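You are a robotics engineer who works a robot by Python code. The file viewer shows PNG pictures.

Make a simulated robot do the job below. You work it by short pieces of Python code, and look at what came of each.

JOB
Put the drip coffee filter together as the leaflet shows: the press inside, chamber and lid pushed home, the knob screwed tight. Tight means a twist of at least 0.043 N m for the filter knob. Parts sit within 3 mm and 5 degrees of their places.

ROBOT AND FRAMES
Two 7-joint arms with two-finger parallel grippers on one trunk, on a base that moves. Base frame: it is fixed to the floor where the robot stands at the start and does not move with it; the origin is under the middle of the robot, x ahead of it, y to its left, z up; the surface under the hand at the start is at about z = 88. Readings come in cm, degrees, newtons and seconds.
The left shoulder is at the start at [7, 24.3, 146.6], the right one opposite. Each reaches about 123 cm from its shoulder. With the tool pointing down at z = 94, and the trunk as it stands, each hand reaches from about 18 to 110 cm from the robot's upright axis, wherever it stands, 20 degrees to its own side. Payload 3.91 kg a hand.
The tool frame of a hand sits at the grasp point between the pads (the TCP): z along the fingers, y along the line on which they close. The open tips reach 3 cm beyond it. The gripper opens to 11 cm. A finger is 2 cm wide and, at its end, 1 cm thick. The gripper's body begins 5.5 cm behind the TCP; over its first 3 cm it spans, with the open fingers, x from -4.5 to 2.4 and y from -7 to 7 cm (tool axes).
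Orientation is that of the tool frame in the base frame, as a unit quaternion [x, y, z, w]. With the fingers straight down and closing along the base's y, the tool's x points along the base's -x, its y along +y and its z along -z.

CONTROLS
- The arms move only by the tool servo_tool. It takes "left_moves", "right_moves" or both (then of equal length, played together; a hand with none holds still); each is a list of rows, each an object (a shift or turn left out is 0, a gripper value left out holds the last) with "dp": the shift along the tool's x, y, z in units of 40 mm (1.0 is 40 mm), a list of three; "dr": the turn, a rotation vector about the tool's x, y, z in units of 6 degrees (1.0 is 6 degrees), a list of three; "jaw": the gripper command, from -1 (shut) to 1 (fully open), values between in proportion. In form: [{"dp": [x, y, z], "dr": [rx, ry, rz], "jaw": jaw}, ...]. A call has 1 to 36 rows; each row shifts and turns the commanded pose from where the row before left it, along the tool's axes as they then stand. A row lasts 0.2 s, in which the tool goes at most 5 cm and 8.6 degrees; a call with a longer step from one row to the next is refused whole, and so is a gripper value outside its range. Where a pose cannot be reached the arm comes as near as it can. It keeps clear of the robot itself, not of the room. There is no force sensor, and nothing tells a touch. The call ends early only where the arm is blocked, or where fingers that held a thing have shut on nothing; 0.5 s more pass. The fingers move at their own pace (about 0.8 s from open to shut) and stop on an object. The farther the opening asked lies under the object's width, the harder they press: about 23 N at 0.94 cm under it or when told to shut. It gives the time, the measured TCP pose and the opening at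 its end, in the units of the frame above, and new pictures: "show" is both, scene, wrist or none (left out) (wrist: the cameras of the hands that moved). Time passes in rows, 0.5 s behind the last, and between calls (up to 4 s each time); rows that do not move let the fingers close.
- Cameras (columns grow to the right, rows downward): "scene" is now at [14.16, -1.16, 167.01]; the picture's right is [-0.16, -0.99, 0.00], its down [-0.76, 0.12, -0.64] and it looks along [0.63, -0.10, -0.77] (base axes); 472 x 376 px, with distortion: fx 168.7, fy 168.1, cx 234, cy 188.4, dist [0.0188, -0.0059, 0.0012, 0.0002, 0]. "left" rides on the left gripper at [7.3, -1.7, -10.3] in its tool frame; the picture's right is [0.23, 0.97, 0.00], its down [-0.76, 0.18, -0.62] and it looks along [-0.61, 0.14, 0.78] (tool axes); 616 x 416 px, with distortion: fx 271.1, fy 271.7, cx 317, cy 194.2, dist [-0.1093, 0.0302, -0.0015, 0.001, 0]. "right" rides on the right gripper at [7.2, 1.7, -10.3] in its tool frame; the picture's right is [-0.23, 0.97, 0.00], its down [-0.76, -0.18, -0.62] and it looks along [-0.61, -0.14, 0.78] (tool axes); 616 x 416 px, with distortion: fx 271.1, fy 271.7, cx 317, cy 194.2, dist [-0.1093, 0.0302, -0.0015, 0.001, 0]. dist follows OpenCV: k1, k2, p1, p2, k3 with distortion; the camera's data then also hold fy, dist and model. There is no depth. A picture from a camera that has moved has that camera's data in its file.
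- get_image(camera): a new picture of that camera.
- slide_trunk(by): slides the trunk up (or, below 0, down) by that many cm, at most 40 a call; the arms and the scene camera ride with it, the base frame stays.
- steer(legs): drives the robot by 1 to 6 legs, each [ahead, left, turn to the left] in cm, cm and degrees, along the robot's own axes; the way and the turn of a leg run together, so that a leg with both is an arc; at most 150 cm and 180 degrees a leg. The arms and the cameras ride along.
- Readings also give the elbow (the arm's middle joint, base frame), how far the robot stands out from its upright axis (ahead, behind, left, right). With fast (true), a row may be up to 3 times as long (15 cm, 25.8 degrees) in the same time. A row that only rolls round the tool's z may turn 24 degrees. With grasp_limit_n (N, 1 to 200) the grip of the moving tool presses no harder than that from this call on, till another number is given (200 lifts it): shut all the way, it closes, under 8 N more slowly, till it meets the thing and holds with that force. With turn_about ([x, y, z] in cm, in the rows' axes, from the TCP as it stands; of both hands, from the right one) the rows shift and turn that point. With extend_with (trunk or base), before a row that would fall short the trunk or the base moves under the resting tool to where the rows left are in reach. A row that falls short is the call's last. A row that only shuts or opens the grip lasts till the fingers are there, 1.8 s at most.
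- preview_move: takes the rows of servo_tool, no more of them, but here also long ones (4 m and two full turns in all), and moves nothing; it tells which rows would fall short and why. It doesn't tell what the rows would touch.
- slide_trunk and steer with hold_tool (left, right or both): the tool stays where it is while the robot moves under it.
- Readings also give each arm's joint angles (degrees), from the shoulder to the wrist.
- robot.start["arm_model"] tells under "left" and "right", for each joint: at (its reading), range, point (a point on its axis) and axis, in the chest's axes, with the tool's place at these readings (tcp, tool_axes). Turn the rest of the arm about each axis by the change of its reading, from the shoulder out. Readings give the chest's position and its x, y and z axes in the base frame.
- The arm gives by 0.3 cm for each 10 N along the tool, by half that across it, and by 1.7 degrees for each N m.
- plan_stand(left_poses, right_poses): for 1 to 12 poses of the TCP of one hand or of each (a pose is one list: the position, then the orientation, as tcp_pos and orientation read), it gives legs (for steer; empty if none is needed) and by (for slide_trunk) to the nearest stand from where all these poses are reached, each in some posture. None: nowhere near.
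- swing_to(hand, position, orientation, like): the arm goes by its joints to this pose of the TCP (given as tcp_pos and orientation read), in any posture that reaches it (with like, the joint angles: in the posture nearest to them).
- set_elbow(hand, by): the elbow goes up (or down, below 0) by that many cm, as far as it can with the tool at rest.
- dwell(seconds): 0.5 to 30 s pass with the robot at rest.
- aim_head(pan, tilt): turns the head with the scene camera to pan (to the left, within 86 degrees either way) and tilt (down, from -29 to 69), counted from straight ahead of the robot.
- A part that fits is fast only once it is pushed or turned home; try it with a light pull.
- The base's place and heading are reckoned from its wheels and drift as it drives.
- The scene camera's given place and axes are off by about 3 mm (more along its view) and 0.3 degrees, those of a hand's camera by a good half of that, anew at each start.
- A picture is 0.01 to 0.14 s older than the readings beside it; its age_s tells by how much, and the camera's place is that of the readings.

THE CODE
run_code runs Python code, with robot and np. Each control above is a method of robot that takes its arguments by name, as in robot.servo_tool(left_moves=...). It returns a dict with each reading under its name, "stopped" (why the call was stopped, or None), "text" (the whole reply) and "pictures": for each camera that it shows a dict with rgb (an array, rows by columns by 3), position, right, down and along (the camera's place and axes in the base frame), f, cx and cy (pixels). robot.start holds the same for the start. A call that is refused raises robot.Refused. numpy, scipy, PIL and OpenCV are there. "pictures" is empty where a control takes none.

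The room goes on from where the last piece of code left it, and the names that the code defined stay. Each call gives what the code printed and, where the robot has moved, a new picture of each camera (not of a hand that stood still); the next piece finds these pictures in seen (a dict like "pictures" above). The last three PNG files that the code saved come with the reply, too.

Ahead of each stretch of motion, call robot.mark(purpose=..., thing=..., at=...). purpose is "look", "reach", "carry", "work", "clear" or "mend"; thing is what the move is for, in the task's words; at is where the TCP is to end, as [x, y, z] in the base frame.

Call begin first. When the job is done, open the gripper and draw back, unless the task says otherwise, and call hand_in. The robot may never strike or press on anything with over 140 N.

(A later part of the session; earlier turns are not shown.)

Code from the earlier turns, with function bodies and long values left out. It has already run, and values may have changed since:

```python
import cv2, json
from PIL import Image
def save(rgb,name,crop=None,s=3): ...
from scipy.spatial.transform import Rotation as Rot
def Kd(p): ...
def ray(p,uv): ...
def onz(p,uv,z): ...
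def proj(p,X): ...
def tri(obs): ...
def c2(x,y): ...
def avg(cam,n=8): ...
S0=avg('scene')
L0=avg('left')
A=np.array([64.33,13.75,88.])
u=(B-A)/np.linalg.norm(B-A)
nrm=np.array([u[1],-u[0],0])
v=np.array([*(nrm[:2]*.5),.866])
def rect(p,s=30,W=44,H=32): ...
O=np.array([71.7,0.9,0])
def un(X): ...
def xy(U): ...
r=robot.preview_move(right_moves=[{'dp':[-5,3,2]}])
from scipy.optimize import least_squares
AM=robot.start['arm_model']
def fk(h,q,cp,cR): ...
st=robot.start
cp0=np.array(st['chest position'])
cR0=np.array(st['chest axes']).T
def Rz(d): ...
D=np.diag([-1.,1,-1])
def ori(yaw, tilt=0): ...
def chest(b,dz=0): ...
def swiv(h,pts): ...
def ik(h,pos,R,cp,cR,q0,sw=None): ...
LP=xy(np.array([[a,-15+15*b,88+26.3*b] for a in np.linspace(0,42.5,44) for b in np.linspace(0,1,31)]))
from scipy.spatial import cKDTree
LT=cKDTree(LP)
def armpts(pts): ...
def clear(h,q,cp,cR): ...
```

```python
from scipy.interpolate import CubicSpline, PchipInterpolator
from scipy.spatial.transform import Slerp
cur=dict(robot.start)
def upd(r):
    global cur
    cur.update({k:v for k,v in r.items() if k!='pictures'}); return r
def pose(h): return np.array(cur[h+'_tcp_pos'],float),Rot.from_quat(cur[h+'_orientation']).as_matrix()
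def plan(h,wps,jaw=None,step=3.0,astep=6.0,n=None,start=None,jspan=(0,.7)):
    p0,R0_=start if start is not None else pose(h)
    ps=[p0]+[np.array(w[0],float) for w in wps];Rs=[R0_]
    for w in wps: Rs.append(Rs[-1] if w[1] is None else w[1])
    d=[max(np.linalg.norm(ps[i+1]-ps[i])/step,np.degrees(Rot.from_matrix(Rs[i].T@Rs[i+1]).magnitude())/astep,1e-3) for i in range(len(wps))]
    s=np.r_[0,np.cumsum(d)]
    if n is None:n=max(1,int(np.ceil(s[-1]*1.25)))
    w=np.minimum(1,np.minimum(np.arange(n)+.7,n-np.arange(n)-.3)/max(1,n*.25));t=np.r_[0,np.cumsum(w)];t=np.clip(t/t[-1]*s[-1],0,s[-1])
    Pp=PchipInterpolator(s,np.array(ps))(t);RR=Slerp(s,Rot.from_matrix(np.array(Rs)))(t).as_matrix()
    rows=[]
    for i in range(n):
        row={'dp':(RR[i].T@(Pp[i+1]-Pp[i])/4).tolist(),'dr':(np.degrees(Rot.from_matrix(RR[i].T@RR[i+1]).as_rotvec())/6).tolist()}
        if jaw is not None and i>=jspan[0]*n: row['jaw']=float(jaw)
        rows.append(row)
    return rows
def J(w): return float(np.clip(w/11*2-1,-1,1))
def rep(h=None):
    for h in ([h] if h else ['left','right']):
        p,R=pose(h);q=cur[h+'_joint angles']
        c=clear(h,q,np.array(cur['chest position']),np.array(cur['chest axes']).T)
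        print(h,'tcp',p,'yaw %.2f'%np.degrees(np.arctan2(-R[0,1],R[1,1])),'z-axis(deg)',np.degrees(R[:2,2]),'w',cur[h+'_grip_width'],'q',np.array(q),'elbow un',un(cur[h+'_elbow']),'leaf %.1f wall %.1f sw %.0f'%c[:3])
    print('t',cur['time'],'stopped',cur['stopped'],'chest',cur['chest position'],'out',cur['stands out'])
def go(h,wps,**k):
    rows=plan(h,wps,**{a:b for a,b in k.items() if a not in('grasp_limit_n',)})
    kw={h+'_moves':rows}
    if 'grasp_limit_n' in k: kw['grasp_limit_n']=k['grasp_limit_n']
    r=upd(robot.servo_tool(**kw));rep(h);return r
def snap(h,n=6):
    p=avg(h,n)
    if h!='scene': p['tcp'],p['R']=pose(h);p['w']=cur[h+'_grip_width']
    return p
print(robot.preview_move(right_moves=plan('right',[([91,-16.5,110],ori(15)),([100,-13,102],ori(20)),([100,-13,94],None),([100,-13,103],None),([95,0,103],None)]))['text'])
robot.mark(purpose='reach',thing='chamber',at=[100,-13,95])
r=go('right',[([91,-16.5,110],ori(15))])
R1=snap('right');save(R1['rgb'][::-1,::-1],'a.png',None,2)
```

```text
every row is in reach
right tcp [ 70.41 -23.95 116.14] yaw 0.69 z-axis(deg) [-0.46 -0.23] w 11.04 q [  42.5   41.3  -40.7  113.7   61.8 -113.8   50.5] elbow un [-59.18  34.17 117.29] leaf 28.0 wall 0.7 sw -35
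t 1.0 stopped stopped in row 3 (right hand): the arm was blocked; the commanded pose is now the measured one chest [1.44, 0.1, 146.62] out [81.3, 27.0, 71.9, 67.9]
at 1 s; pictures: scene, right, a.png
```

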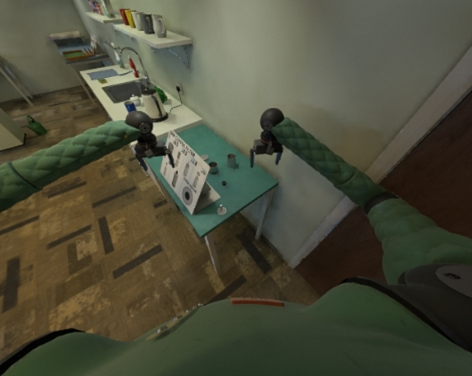

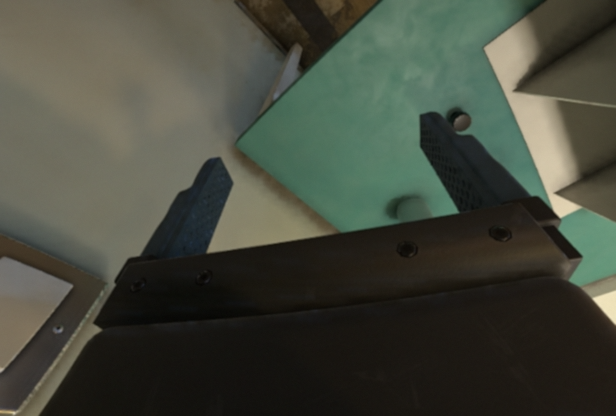

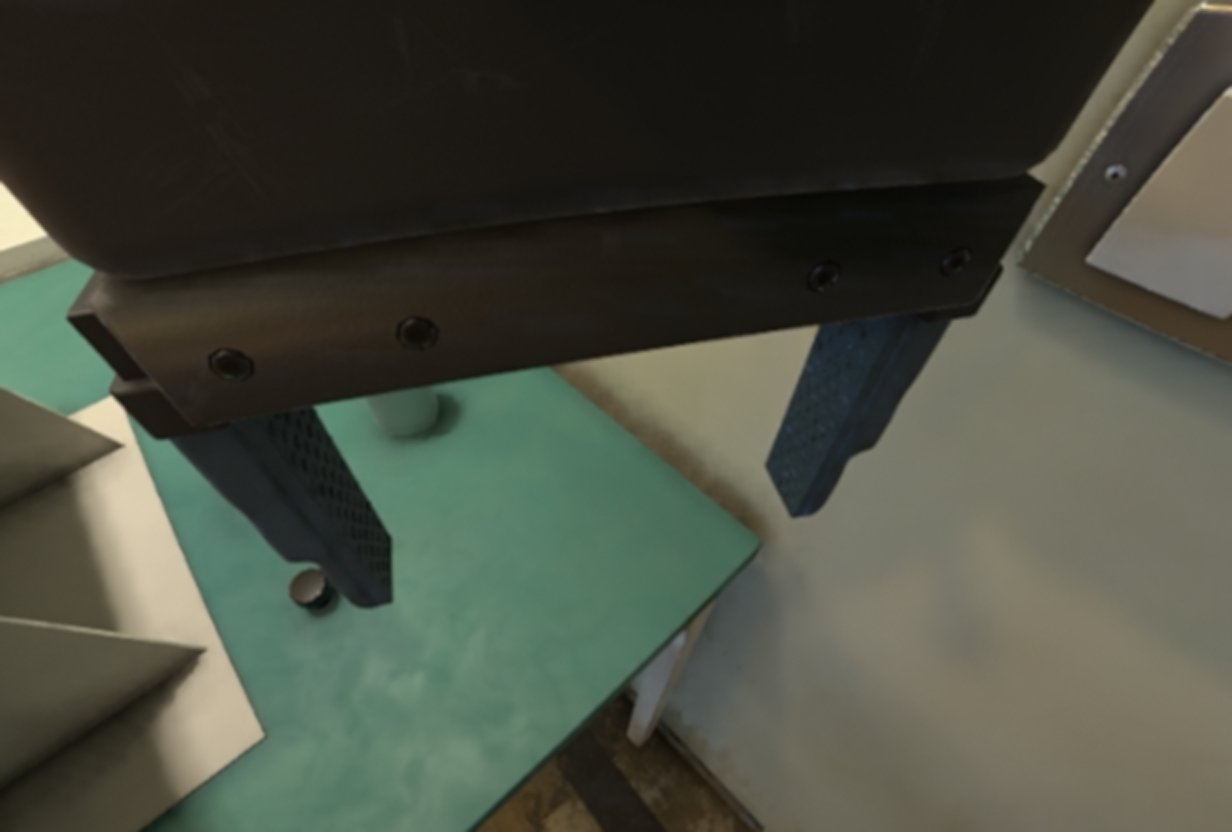

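```python
robot.mark(purpose='mend',thing='room for the right elbow, to reach the chamber',at=[68.4,-14,116])
r=upd(robot.steer(legs=[[-2,10,0]]));print(r['text']);rep()
R2=snap('right');S2=snap('scene')
for p in (R2,S2): print(proj(p,[[73.28,-2.5,88.33],[82.22,-5.68,90.12],[71.68,.89,114.25]]))
save(np.clip(S2['rgbf']*1.7,0,255).astype(np.uint8),'a.png',None,3)
```

```text
time: 2.8
left_tcp_pos: [73.43, 34.32, 116.03]
left_orientation: [-0.001, 1.0, 0.0, -0.001]
left_grip_width: 11.04
left_joint angles: [66.5, 48.9, -71.4, 106.7, -104.7, 94.6, -125.3]
left_elbow: [40.37, 72.87, 132.73]
right_tcp_pos: [68.54, -13.76, 116.19]
right_orientation: [-0.006, 1.0, -0.003, -0.002]
right_grip_width: 11.04
right_joint angles: [42.5, 41.3, -40.7, 113.7, 61.8, -113.7, 50.4]
right_elbow: [35.33, -48.35, 117.62]
trunk travel left (down, up): [-91.2, 2.8]
robot x, y, heading: [-2.05, 10.07, 0.0]
stands out: [81.3, 27.0, 72.2, 67.7]
chest position: [-0.6, 10.3, 146.56]
chest axes: [[1.0, 0.0012, -0.0089], [-0.0012, 1.0, -0.0023], [0.0089, 0.0023, 1.0]]
head pan, tilt: [-9.0, 50.0]
left tcp [ 73.43  34.32 116.03] yaw 0.11 z-axis(deg) [-0.11 -0.  ] w 11.04 q [  66.5   48.9  -71.4  106.7 -104.7   94.6 -125.3] elbow un [  8.52 -78.03 132.73] leaf 30.9 wall 65.8 sw -12
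right tcp [ 68.54 -13.76 116.19] yaw 0.69 z-axis(deg) [-0.23 -0.35] w 11.04 q [  42.5   41.3  -40.7  113.7   61.8 -113.7   50.4] elbow un [-56.02  24.7  117.62] leaf 21.4 wall 10.5 sw -35
t 2.8 stopped None chest [-0.6, 10.3, 146.56] out [81.3, 27.0, 72.2, 67.7]
[[405.41  75.61]
 [389.24 143.3 ]
 [579.14 161.48]]
[[236.96 191.99]
 [239.67 178.49]
 [231.34 161.3 ]]
at 3 s; pictures: scene, right, left, a.png
```

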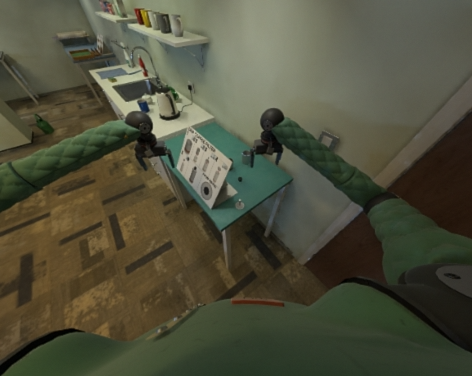

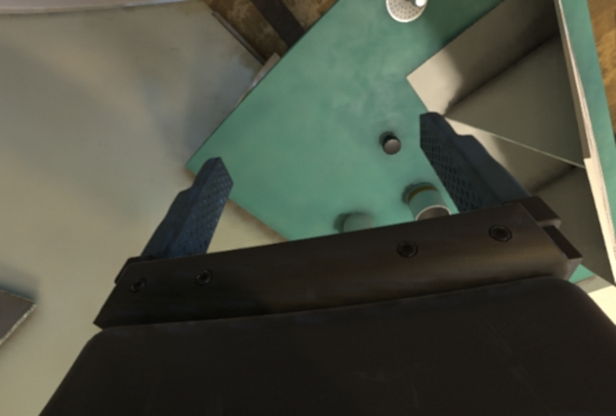

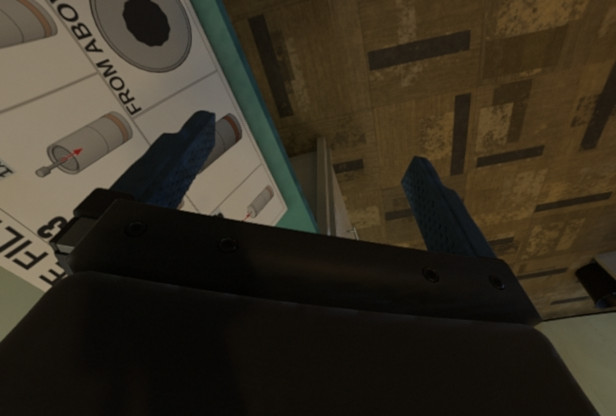

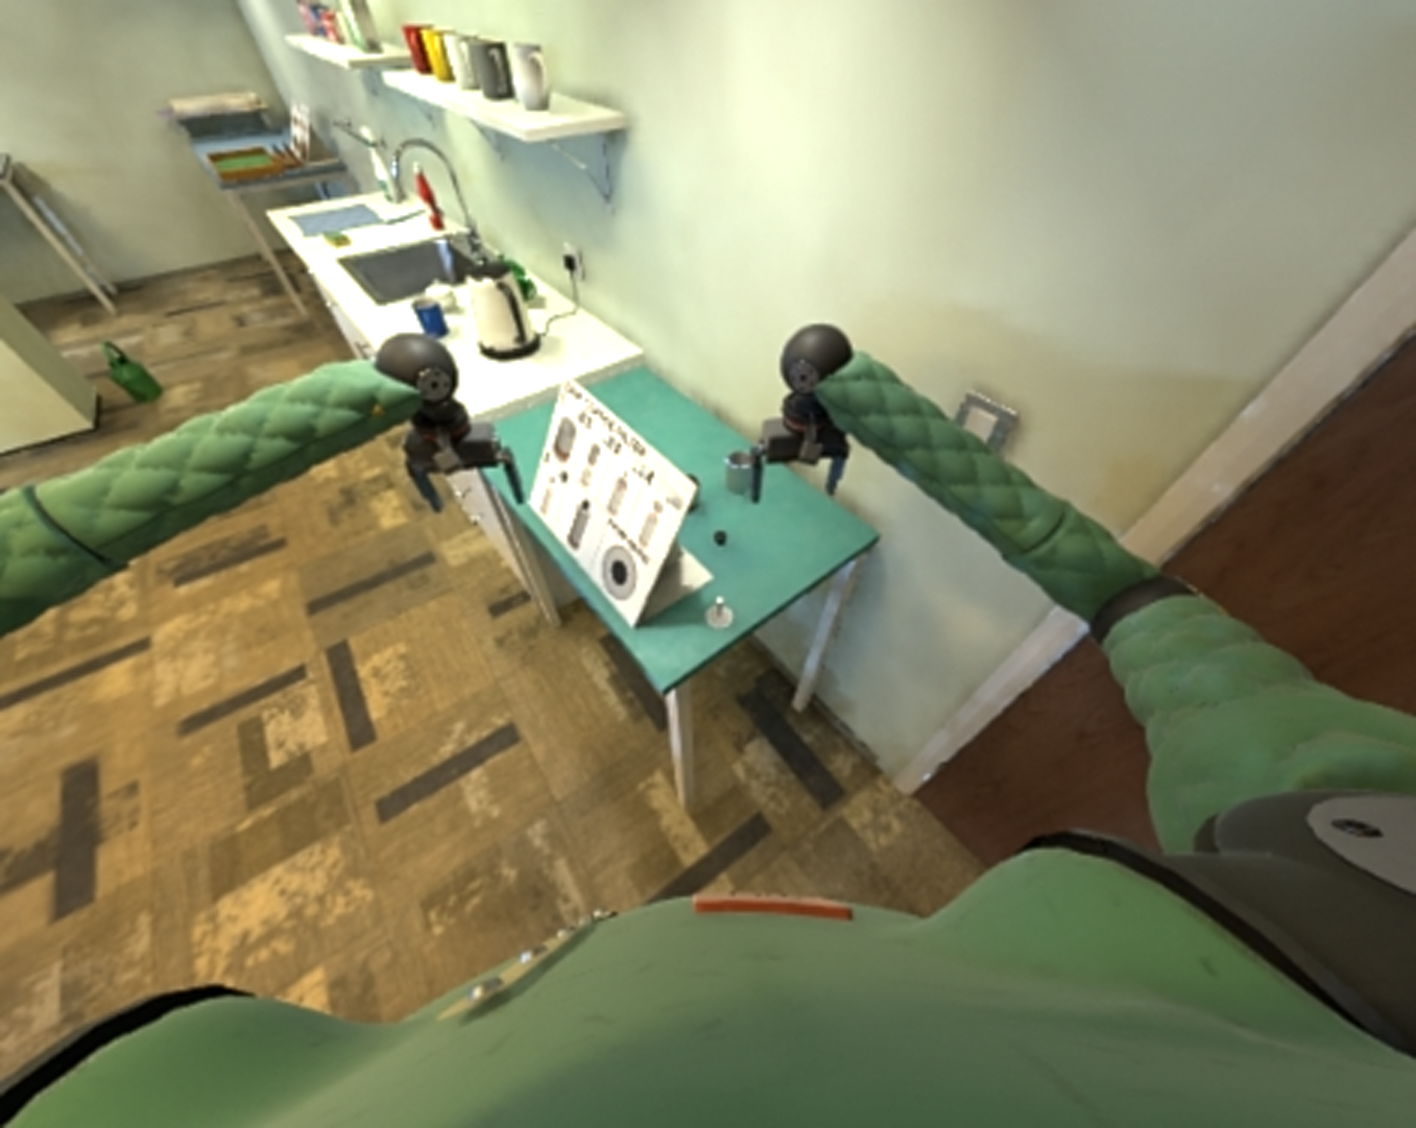

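```python
robot.mark(purpose='reach',thing='chamber',at=[100,-13,95])
r=upd(robot.steer(legs=[[15,7.5,0]]));print(r['robot x, y, heading']);rep()
R3=snap('right');S3=snap('scene');L3=snap('left')
for p in (R3,S3): print(proj(p,[[73.28,-2.5,88.33],[82.22,-5.68,90.12],[71.68,.89,114.25]]))
save(np.clip(R3['rgbf']*1.4,0,255).astype(np.uint8),'a.png',None,2)
Image.fromarray(rect(S3)).save('b.png');Image.fromarray(rect(L3)).save('c.png')
```

```text
[12.46, 17.76, -0.0]
left tcp [ 88.17  41.65 115.87] yaw 0.11 z-axis(deg) [-0.23 -0.  ] w 11.04 q [  66.5   48.9  -71.4  106.7 -104.7   94.6 -125.3] elbow un [ 25.19 -76.83 132.34] leaf 30.0 wall 64.7 sw -12
right tcp [ 83.15  -6.37 116.1 ] yaw 0.57 z-axis(deg) [-0.34 -0.12] w 11.04 q [  42.5   41.3  -40.7  113.7   61.8 -113.7   50.4] elbow un [-39.15  25.42 117.43] leaf 19.2 wall 9.4 sw -35
t 5.5 stopped None chest [14.22, 17.43, 146.64] out [81.4, 27.0, 72.0, 67.9]
[[ 334.08  -41.96]
 [ 322.52   50.86]
 [ 547.12 -385.94]]
[[254.8  211.17]
 [256.9  195.53]
 [253.78 182.6 ]]
at 6 s; pictures: scene, right, left, a.png, b.png, c.png
```

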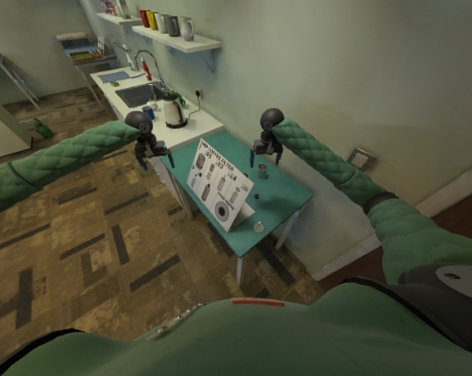

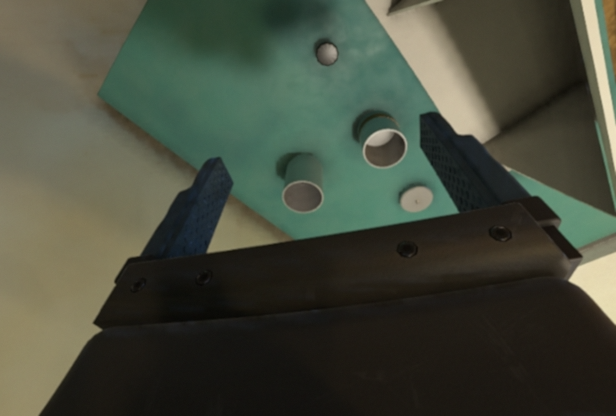

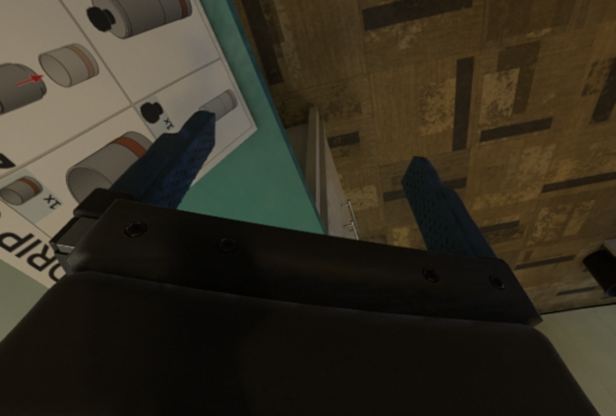

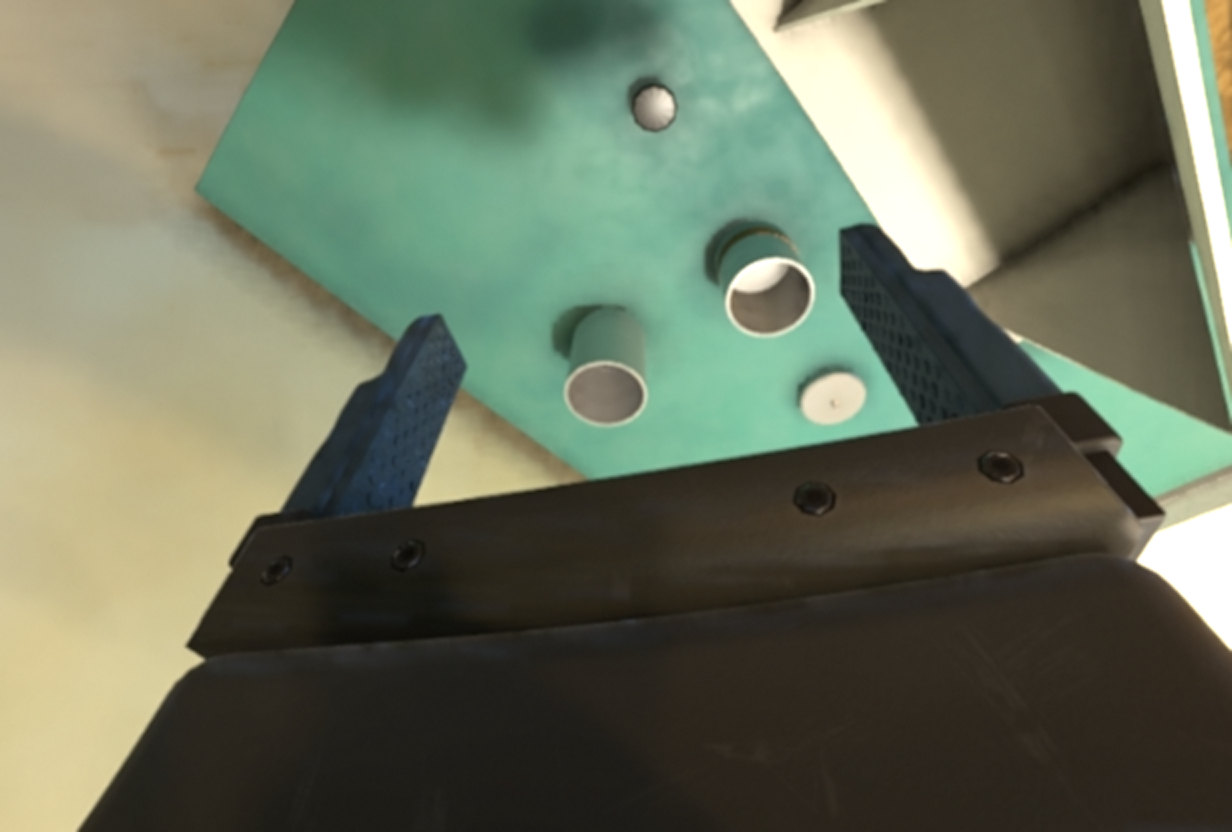

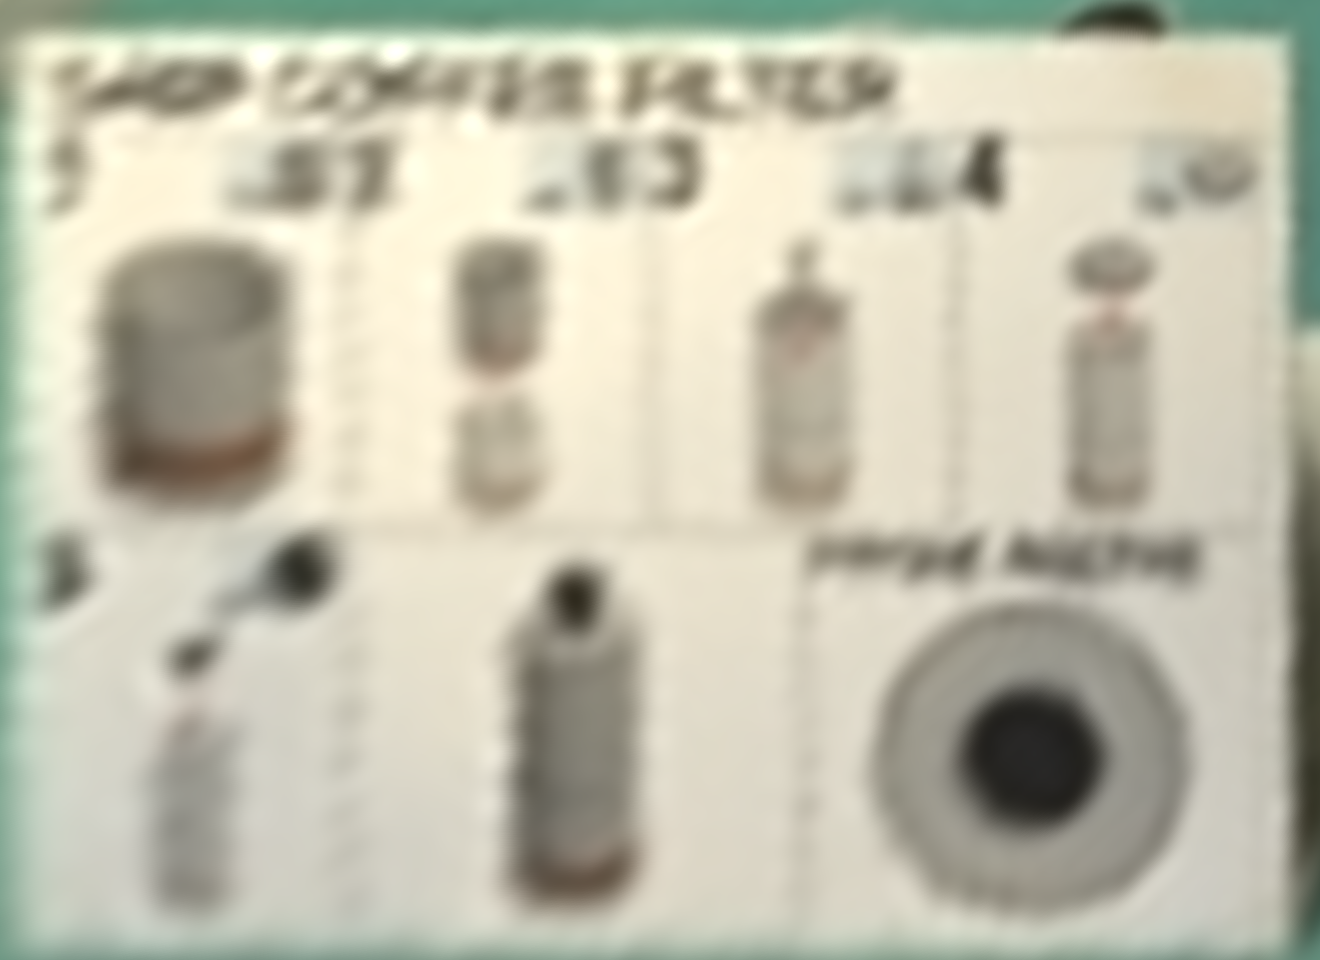

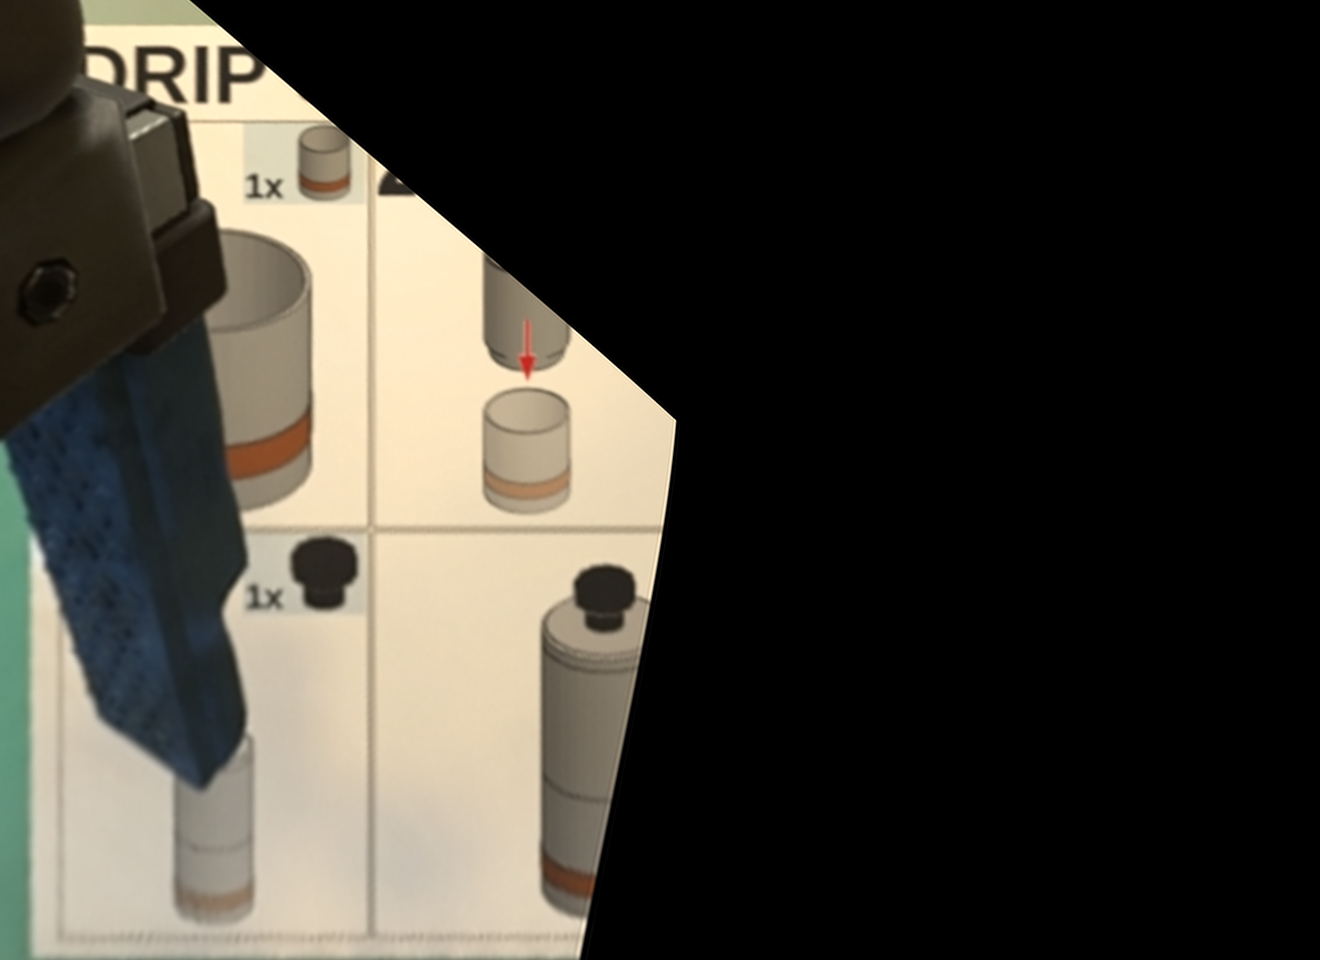

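```python
print(tri([(R3,(303,196.5)),(S3,(263,166.5))]), onz(R3,(303,196.5),95.5), onz(R3,(384.5,148),93.3),onz(R3,(416,198.5),89),onz(R3,(327,53.5),90.5))
robot.mark(purpose='reach',thing='chamber',at=[99.5,-13.5,95])
r=go('right',[([96.5,-12,103],ori(10))],step=2.6)
R4=snap('right')
save(np.clip(R4['rgbf']*1.4,0,255).astype(np.uint8),'a.png',(150,0,616,260),3)
```

```text
(array([ 97.82, -12.07,  97.6 ]), [array([-2.7, -1.3]), array([-0.6, -0.3])]) [ 99.72 -12.27  95.5 ] [95.49  0.25 93.3 ] [109.43   5.84  89.  ] [82.57 -5.2  90.5 ]
right tcp [ 96.37 -12.01 103.18] yaw 9.98 z-axis(deg) [ 0.02 -0.23] w 11.04 q [ 50.4  41.5 -56.1  89.5  60.7 -94.   28.2] elbow un [-36.16  26.88 121.15] leaf 19.5 wall 8.0 sw -24
t 8.6 stopped None chest [14.13, 17.44, 146.63] out [89.3, 27.0, 72.0, 67.7]
at 9 s; pictures: scene, right, a.png
```

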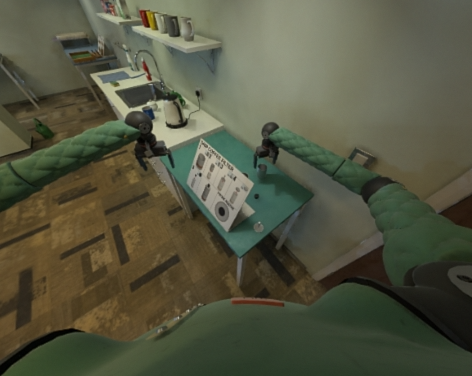

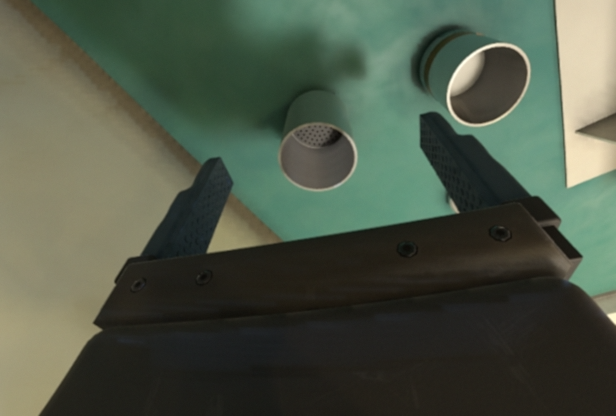

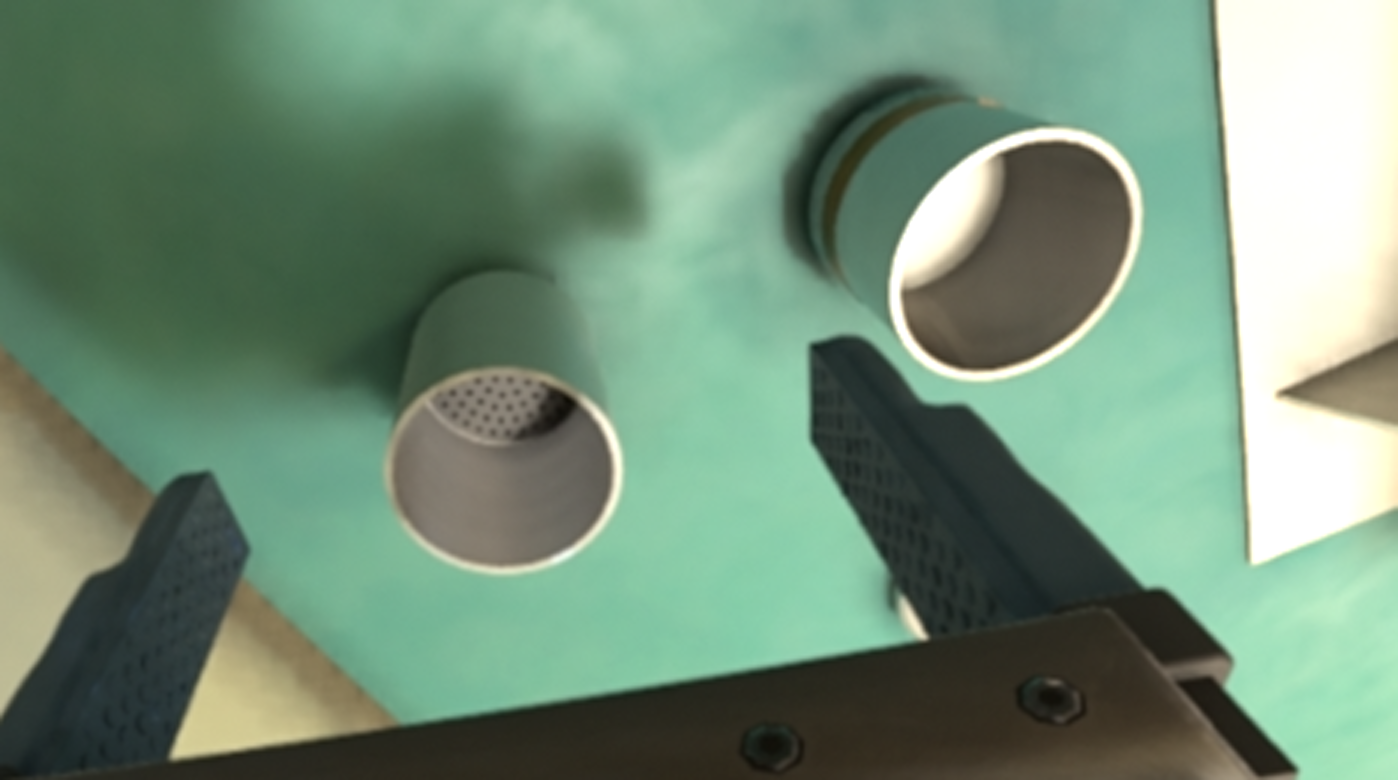

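```python
from scipy.ndimage import map_coordinates, gaussian_filter1d
def circ(c,th=None,ax=None):
    if th is None: th=np.linspace(0,2*np.pi,90,endpoint=False)
    X=np.c_[c[3]*np.cos(th),c[3]*np.sin(th),0*th]
    if ax is not None: X=X@ax.T
    return X+np.array(c[:3])
def edges(p,c,mode='ridge',win=4,th=None,ch=None,ax=None):
    if th is None: th=np.linspace(0,2*np.pi,90,endpoint=False)
    g=p['rgbf']@np.array(ch if ch is not None else [1.,0,0])
    uv=proj(p,circ(c,th,ax));t=proj(p,circ(c,th+.01,ax))-uv;n=np.c_[t[:,1],-t[:,0]];n/=np.linalg.norm(n,axis=1,keepdims=True)
    n*=np.sign(((uv-proj(p,c[:3]))*n).sum(1))[:,None]
    s=np.arange(-win-2,win+2.01,.1);Q=uv[:,None]+s[None,:,None]*n[:,None]
    pr=map_coordinates(g,[Q[...,1],Q[...,0]],order=3,mode='nearest')
    sc={'ridge':lambda:-gaussian_filter1d(pr,10,axis=1,order=2,mode='nearest'),'down':lambda:-gaussian_filter1d(pr,5,axis=1,order=1,mode='nearest'),'up':lambda:gaussian_filter1d(pr,5,axis=1,order=1,mode='nearest')}[mode]()
    sc[:,:20]=-1e9;sc[:,-20:]=-1e9
    k=sc.argmax(1);m=sc.max(1);ok=(k>20)&(k<len(s)-21)&(m>.25*np.median(m))
    return Q[np.arange(len(k)),k][ok]
def cres(p,E,c):
    X=onz(p,E,c[2]);d=X[:,:2]-c[:2];rr=np.linalg.norm(d,axis=1)
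    return (rr-c[3])*p['f']/np.linalg.norm(X-p['position'],axis=1)
def fitc(obs,c0,fix=None):
    c0=np.array(c0,float);free=[i for i in range(4) if not fix or i not in fix]
    if fix:
        for i,x in fix.items():c0[i]=x
    def f(x):
        c=c0.copy();c[free]=x;return np.concatenate([cres(p,E,c) for p,E in obs])
    s=least_squares(f,c0[free],loss='cauchy',f_scale=.4);c=c0.copy();c[free]=s.x
    return c,np.median(np.abs(s.fun))
def show(p,name,cs=(),pts=(),crop=None,s=4,gain=1.4,gamma=1):
    if crop is None:crop=(0,0,p['rgb'].shape[1],p['rgb'].shape[0])
    im=np.clip(255*(np.clip(p['rgbf']*gain/255,0,1))**gamma,0,255).astype(np.uint8)[crop[1]:crop[3],crop[0]:crop[2]]
    im=cv2.resize(np.ascontiguousarray(im),None,fx=s,fy=s,interpolation=cv2.INTER_CUBIC)
    T=lambda uv:np.round((np.array(uv).reshape(-1,2)-crop[:2]+.5)*s-.5).astype(int)
    cols=[(255,0,0),(0,0,255),(255,255,0),(255,0,255),(0,255,255),(0,255,0)]
    for i,c in enumerate(cs):
        for q in T(proj(p,circ(c) if np.ndim(c)==1 else c)):cv2.circle(im,tuple(map(int,q)),1,cols[i%6],-1)
    for E in pts:
        for q in T(E):cv2.circle(im,tuple(map(int,q)),1,(0,255,0),-1)
    Image.fromarray(im).save(name)
def init(p,px,z):
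    X=onz(p,np.array(px,float),z);c0=np.r_[X.mean(0),2.7];return fitc([(p,np.array(px,float))],c0,{2:z})[0]
def track(p,c,mode='ridge',win=4,**k):
    for w in (win,2):
        E=edges(p,c,mode,w,**k);c,_=fitc([(p,E)],c,{2:c[2]})
    return E
np.set_printoptions(precision=3)
ch_obs=[(R3,track(R3,init(R3,[(283,196),(303,181),(323,197),(303,211)],95.5))),(R4,track(R4,init(R4,[(279,156),(317,123),(356,156),(318,190)],95.5)))]
cu_obs=[(R3,track(R3,init(R3,[(363,149),(385,129),(406,147),(384,166)],93.3))),(R4,track(R4,init(R4,[(448,94),(502,44),(528,70),(476,125)],93.3)))]
CH,e=fitc(ch_obs,[99.7,-12.3,95.5,2.7]);print(CH,e)
CU,e=fitc(cu_obs,[95.5,.2,93.3,2.7]);print(CU,e)
for o in ch_obs: print(fitc([o],CH,{3:CH[3]}))
for o in cu_obs: print(fitc([o],CU,{3:CU[3]}))
show(R4,'a.png',[CH,CU,[*CU[:2],88,CU[3]+.1],[*CH[:2],89,CH[3]+.1]],crop=(250,10,550,200),s=5)
```

```text
[ 99.482 -12.274  95.982   2.86 ] 0.04391896375390187
[95.083  0.106 94.358  2.847] 0.08632897065841563
(array([ 99.508, -12.282,  95.946,   2.86 ]), np.float64(0.02201007643658489))
(array([ 99.479, -12.274,  95.989,   2.86 ]), np.float64(0.08273811813219055))
(array([95.131,  0.118, 94.263,  2.847]), np.float64(0.030153898830784696))
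(array([95.079,  0.094, 94.38 ,  2.847]), np.float64(0.07845135925254601))
at 9 s; pictures: a.png
```

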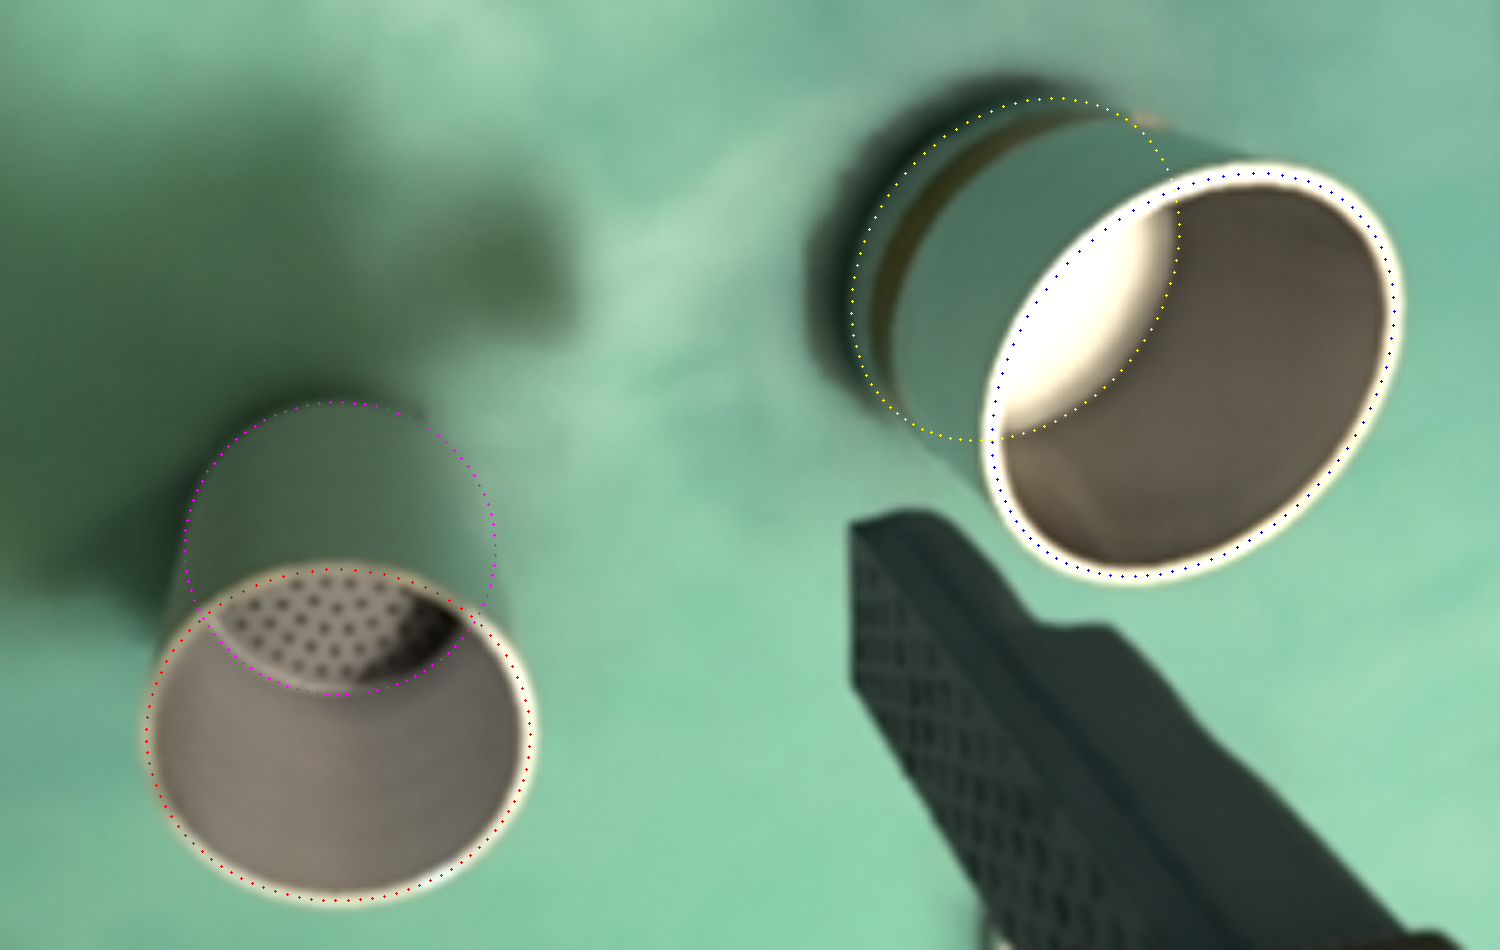

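```python
def tool(p):
    q=dict(p);q['position']=p['R'].T@(p['position']-p['tcp'])
    for k in('right','down','along'):q[k]=p['R'].T@p[k]
    return q
for p in (R1,R2,R3,R4): q=tool(p);print(q['position'],q['along'])
q=tool(R4)
print(proj(q,[[1,5.52,3],[-1,5.52,3],[1,-5.52,3],[-1,-5.52,3]]))
print(onz(q,[(419.6,114.2),(420,146),(219.6,156.8),(233,182.5)],3))
robot.mark(purpose='reach',thing='chamber',at=[99.48,-12.27,95.2])
r=go('right',[([99.1,-12.25,99.8],ori(10)),([99.48,-12.27,95.2],None)],step=1.8,jaw=J(8.2),jspan=(0,1))
R5=snap('right')
show(R5,'a.png',[CH,CU],crop=(150,0,616,280),s=3)
```

```text
[  7.194   1.615 -10.309] [-0.608 -0.143  0.781]
[  7.21    1.824 -10.332] [-0.606 -0.141  0.783]
[  7.126   1.621 -10.231] [-0.606 -0.142  0.783]
[  7.291   1.648 -10.234] [-0.607 -0.143  0.781]
[[418.586 112.981]
 [418.991 146.64 ]
 [219.885 155.509]
 [234.025 183.129]]
[[ 0.92   5.572  3.   ]
 [-0.974  5.577  3.   ]
 [ 0.925 -5.574  3.   ]
 [-0.942 -5.563  3.   ]]
right tcp [ 99.43 -12.43  95.15] yaw 9.98 z-axis(deg) [-0.144  0.333] w 8.2 q [ 49.2  37.6 -58.2  79.4  58.6 -87.3  23.4] elbow un [-33.544  24.906 119.04 ] leaf 19.8 wall 10.1 sw -23
t 10.4 stopped None chest [14.16, 17.45, 146.58] out [92.2, 27.0, 72.0, 64.6]
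at 10 s; pictures: scene, right, a.png
```

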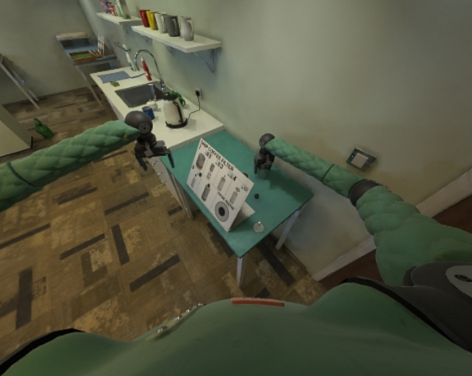

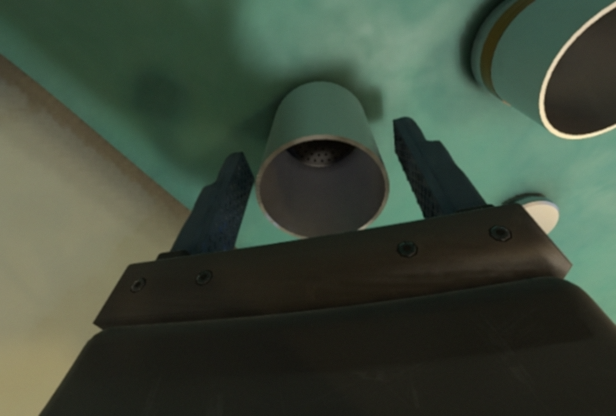

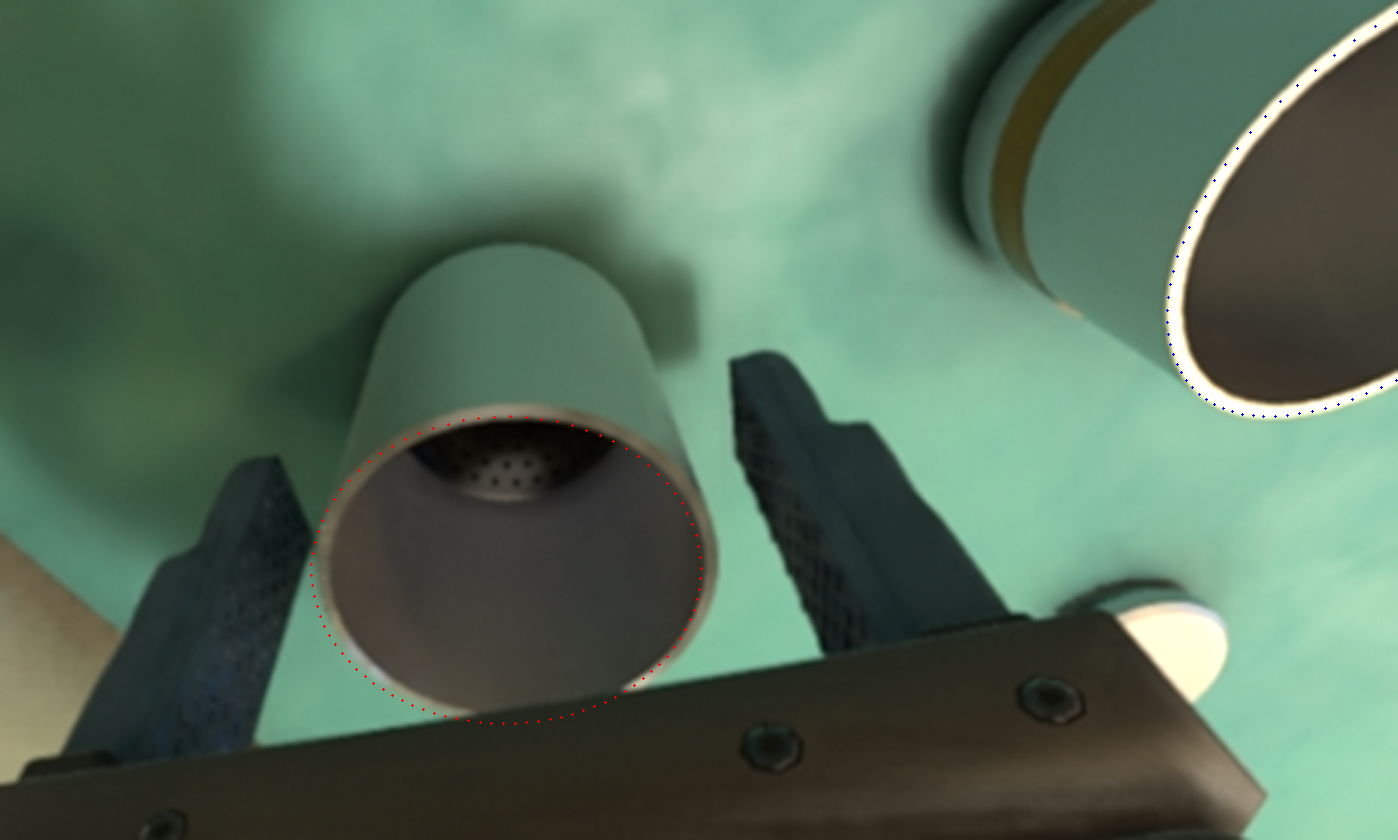

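```python
ALL=[R1,R2,R3,R4,R5]
def mount():
    qs=[tool(p) for p in ALL]
    pos=np.mean([q['position'] for q in qs],0)
    Rm=Rot.from_matrix([np.array([q['right'],q['down'],q['along']]).T for q in qs]).mean().as_matrix()
    return pos,Rm
MP,MR=mount();print(MP,MR.T)
def hand(p):
    # picture in the hand frame H: x ahead, y left, z up, origin at the TCP
    q=dict(p);q['position']=D@MP
    for i,k in enumerate(('right','down','along')):q[k]=D@MR[:,i]
    return q
def fused(p):
    Rc=np.array([p['right'],p['down'],p['along']]).T@MR.T
    R=Rot.from_matrix([Rc,p['R']]).mean().as_matrix()
    t=(p['tcp']+p['position']-R@MP)/2
    q=dict(p);q['tcp']=t;q['R']=R;q['position']=t+R@MP
    for i,k in enumerate(('right','down','along')):q[k]=R@MR[:,i]
    return q
print(onz(hand(R4),[(419.6,114.2),(420,146),(219.6,156.8),(233,182.5)],-3))
h5=hand(R5);th=np.radians(np.linspace(40,320,80))
E=track(h5,init(h5,[(258,187),(322,137),(387,186),(290,233)],.8),th=th)
c,e=fitc([(h5,E)],[0,0,.8,2.86],{3:2.86});print('in hand',c,e)
ob=[(fused(p),E_) for p,E_ in ch_obs+[(R5,E)]]
CH,e=fitc(ob,CH);print(CH,e,[fitc([o],CH,{3:CH[3]})[0] for o in ob])
ob=[(fused(p),E_) for p,E_ in cu_obs]
print(fitc(ob,CU),[fitc([o],CU,{3:CH[3]})[0] for o in ob]);print(fused(R5)['tcp'],np.degrees(fused(R5)['R'][:2,2]))
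show(h5,'a.png',[c,[c[0],c[1],c[2]-7,2.96]],[E],crop=(200,50,450,250),s=5)
```

```text
[  7.232   1.709 -10.247] [[-0.227  0.974  0.001]
 [-0.762 -0.177 -0.623]
 [-0.607 -0.142  0.782]]
[[-0.871  5.641 -3.   ]
 [ 1.023  5.648 -3.   ]
 [-0.861 -5.512 -3.   ]
 [ 1.007 -5.497 -3.   ]]
in hand [0.231 0.174 0.799 2.86 ] 0.1835153495833489
[ 99.466 -12.213  96.033   2.849] 0.23623288107765783 [array([ 99.371, -12.221,  96.111,   2.849]), array([ 99.453, -12.23 ,  96.059,   2.849]), array([ 99.543, -12.167,  95.924,   2.849])]
(array([95.093,  0.149, 94.35 ,  2.849]), np.float64(0.07427332413470142)) [array([95.123,  0.155, 94.285,  2.849]), array([95.092,  0.141, 94.365,  2.849])]
[ 99.37  -12.378  95.094] [-0.106  0.303]
at 10 s; pictures: a.png
```

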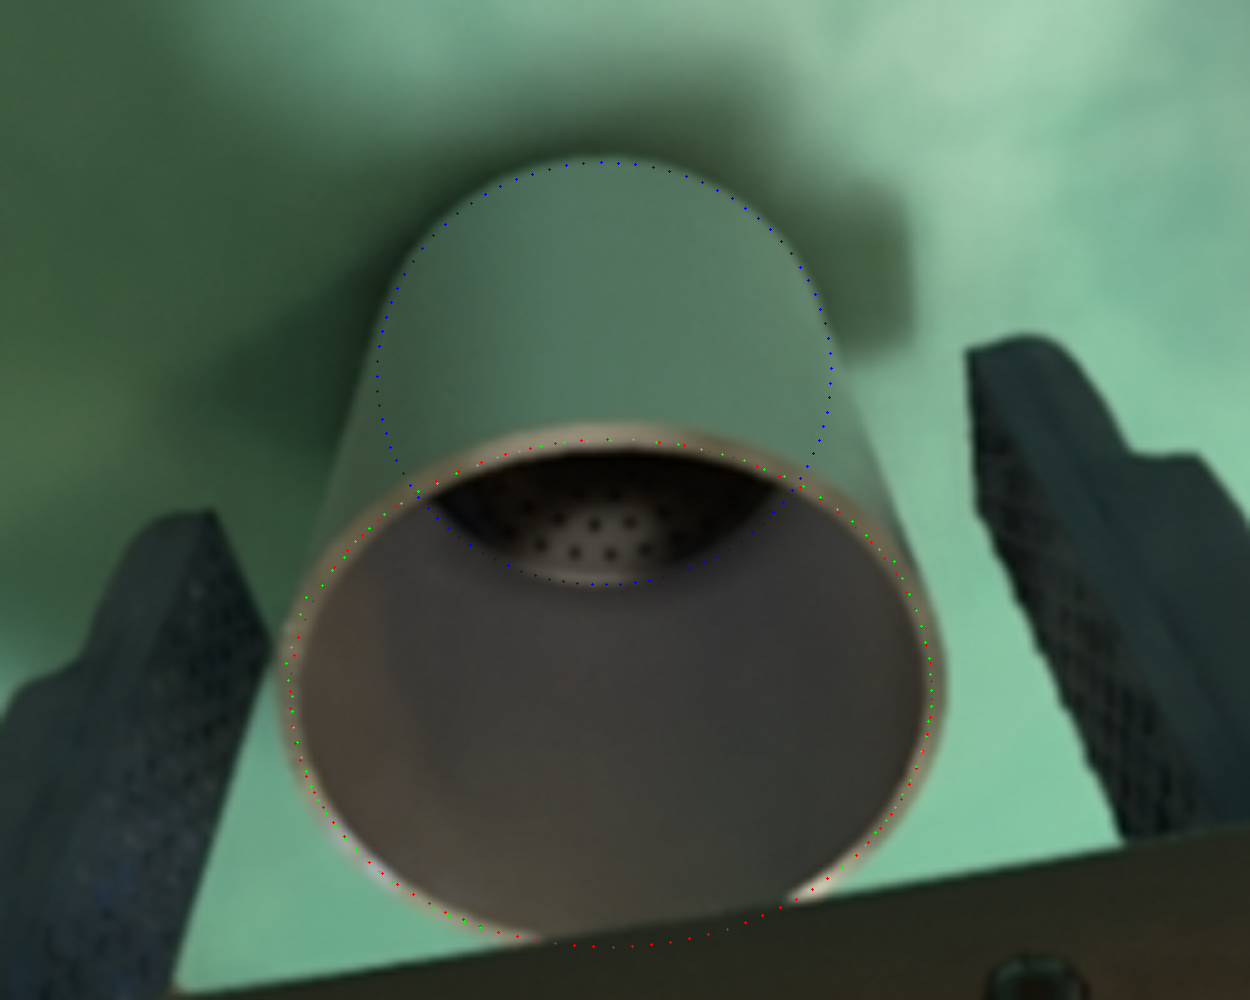

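```python
r=upd(robot.servo_tool(right_moves=[{'dp':[-.03,.025,0],'jaw':-1},{'jaw':-1}]));rep('right')
R6=snap('right');ALL.append(R6)
h6=hand(R6);E6=track(h6,c,th=th);c6,e=fitc([(h6,E6)],c,{3:2.85});print('in hand',c6,e)
if 5.4<cur['right_grip_width']<6.2:
    robot.mark(purpose='carry',thing='chamber',at=[95.05,.1,100.6])
    r=go('right',[([99.3,-11.8,100.5],ori(10)),([97.8,-7.5,103.6],None),([95.05,.08,103.0],None)],step=2.2)
    R7=snap('right');ALL.append(R7);MP,MR=mount()
    h7=hand(R7);E7=track(h7,c6,th=th);c7,e=fitc([(h7,E7)],c6,{3:2.85});print('in hand',c7,e)
    show(fused(R7),'a.png',[[95.09,.15,94.35,2.85]],crop=(200,10,450,250),s=5)
```

```text
right tcp [ 99.5  -12.35  95.15] yaw 10.10 z-axis(deg) [-0.363  0.198] w 5.81 q [ 49.3  37.4 -58.2  79.   58.6 -87.5  23.2] elbow un [-33.225  24.65  118.74 ] leaf 19.9 wall 10.2 sw -23
t 11.7 stopped None chest [14.17, 17.46, 146.58] out [92.4, 27.0, 72.0, 64.4]
in hand [0.004 0.052 0.842 2.85 ] 0.2152090410423465
right tcp [ 95.12   0.07 102.96] yaw 10.10 z-axis(deg) [0.114 0.01 ] w 5.81 q [ 51.   33.6 -58.5  91.3  57.9 -96.4  36.6] elbow un [-29.823  23.071 118.87 ] leaf 9.5 wall 11.8 sw -27
t 15.0 stopped None chest [14.23, 17.57, 146.79] out [88.3, 27.0, 72.1, 61.4]
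in hand [-0.144  0.161  1.154  2.85 ] 0.4495014181583645
at 15 s; pictures: scene, right, a.png
```

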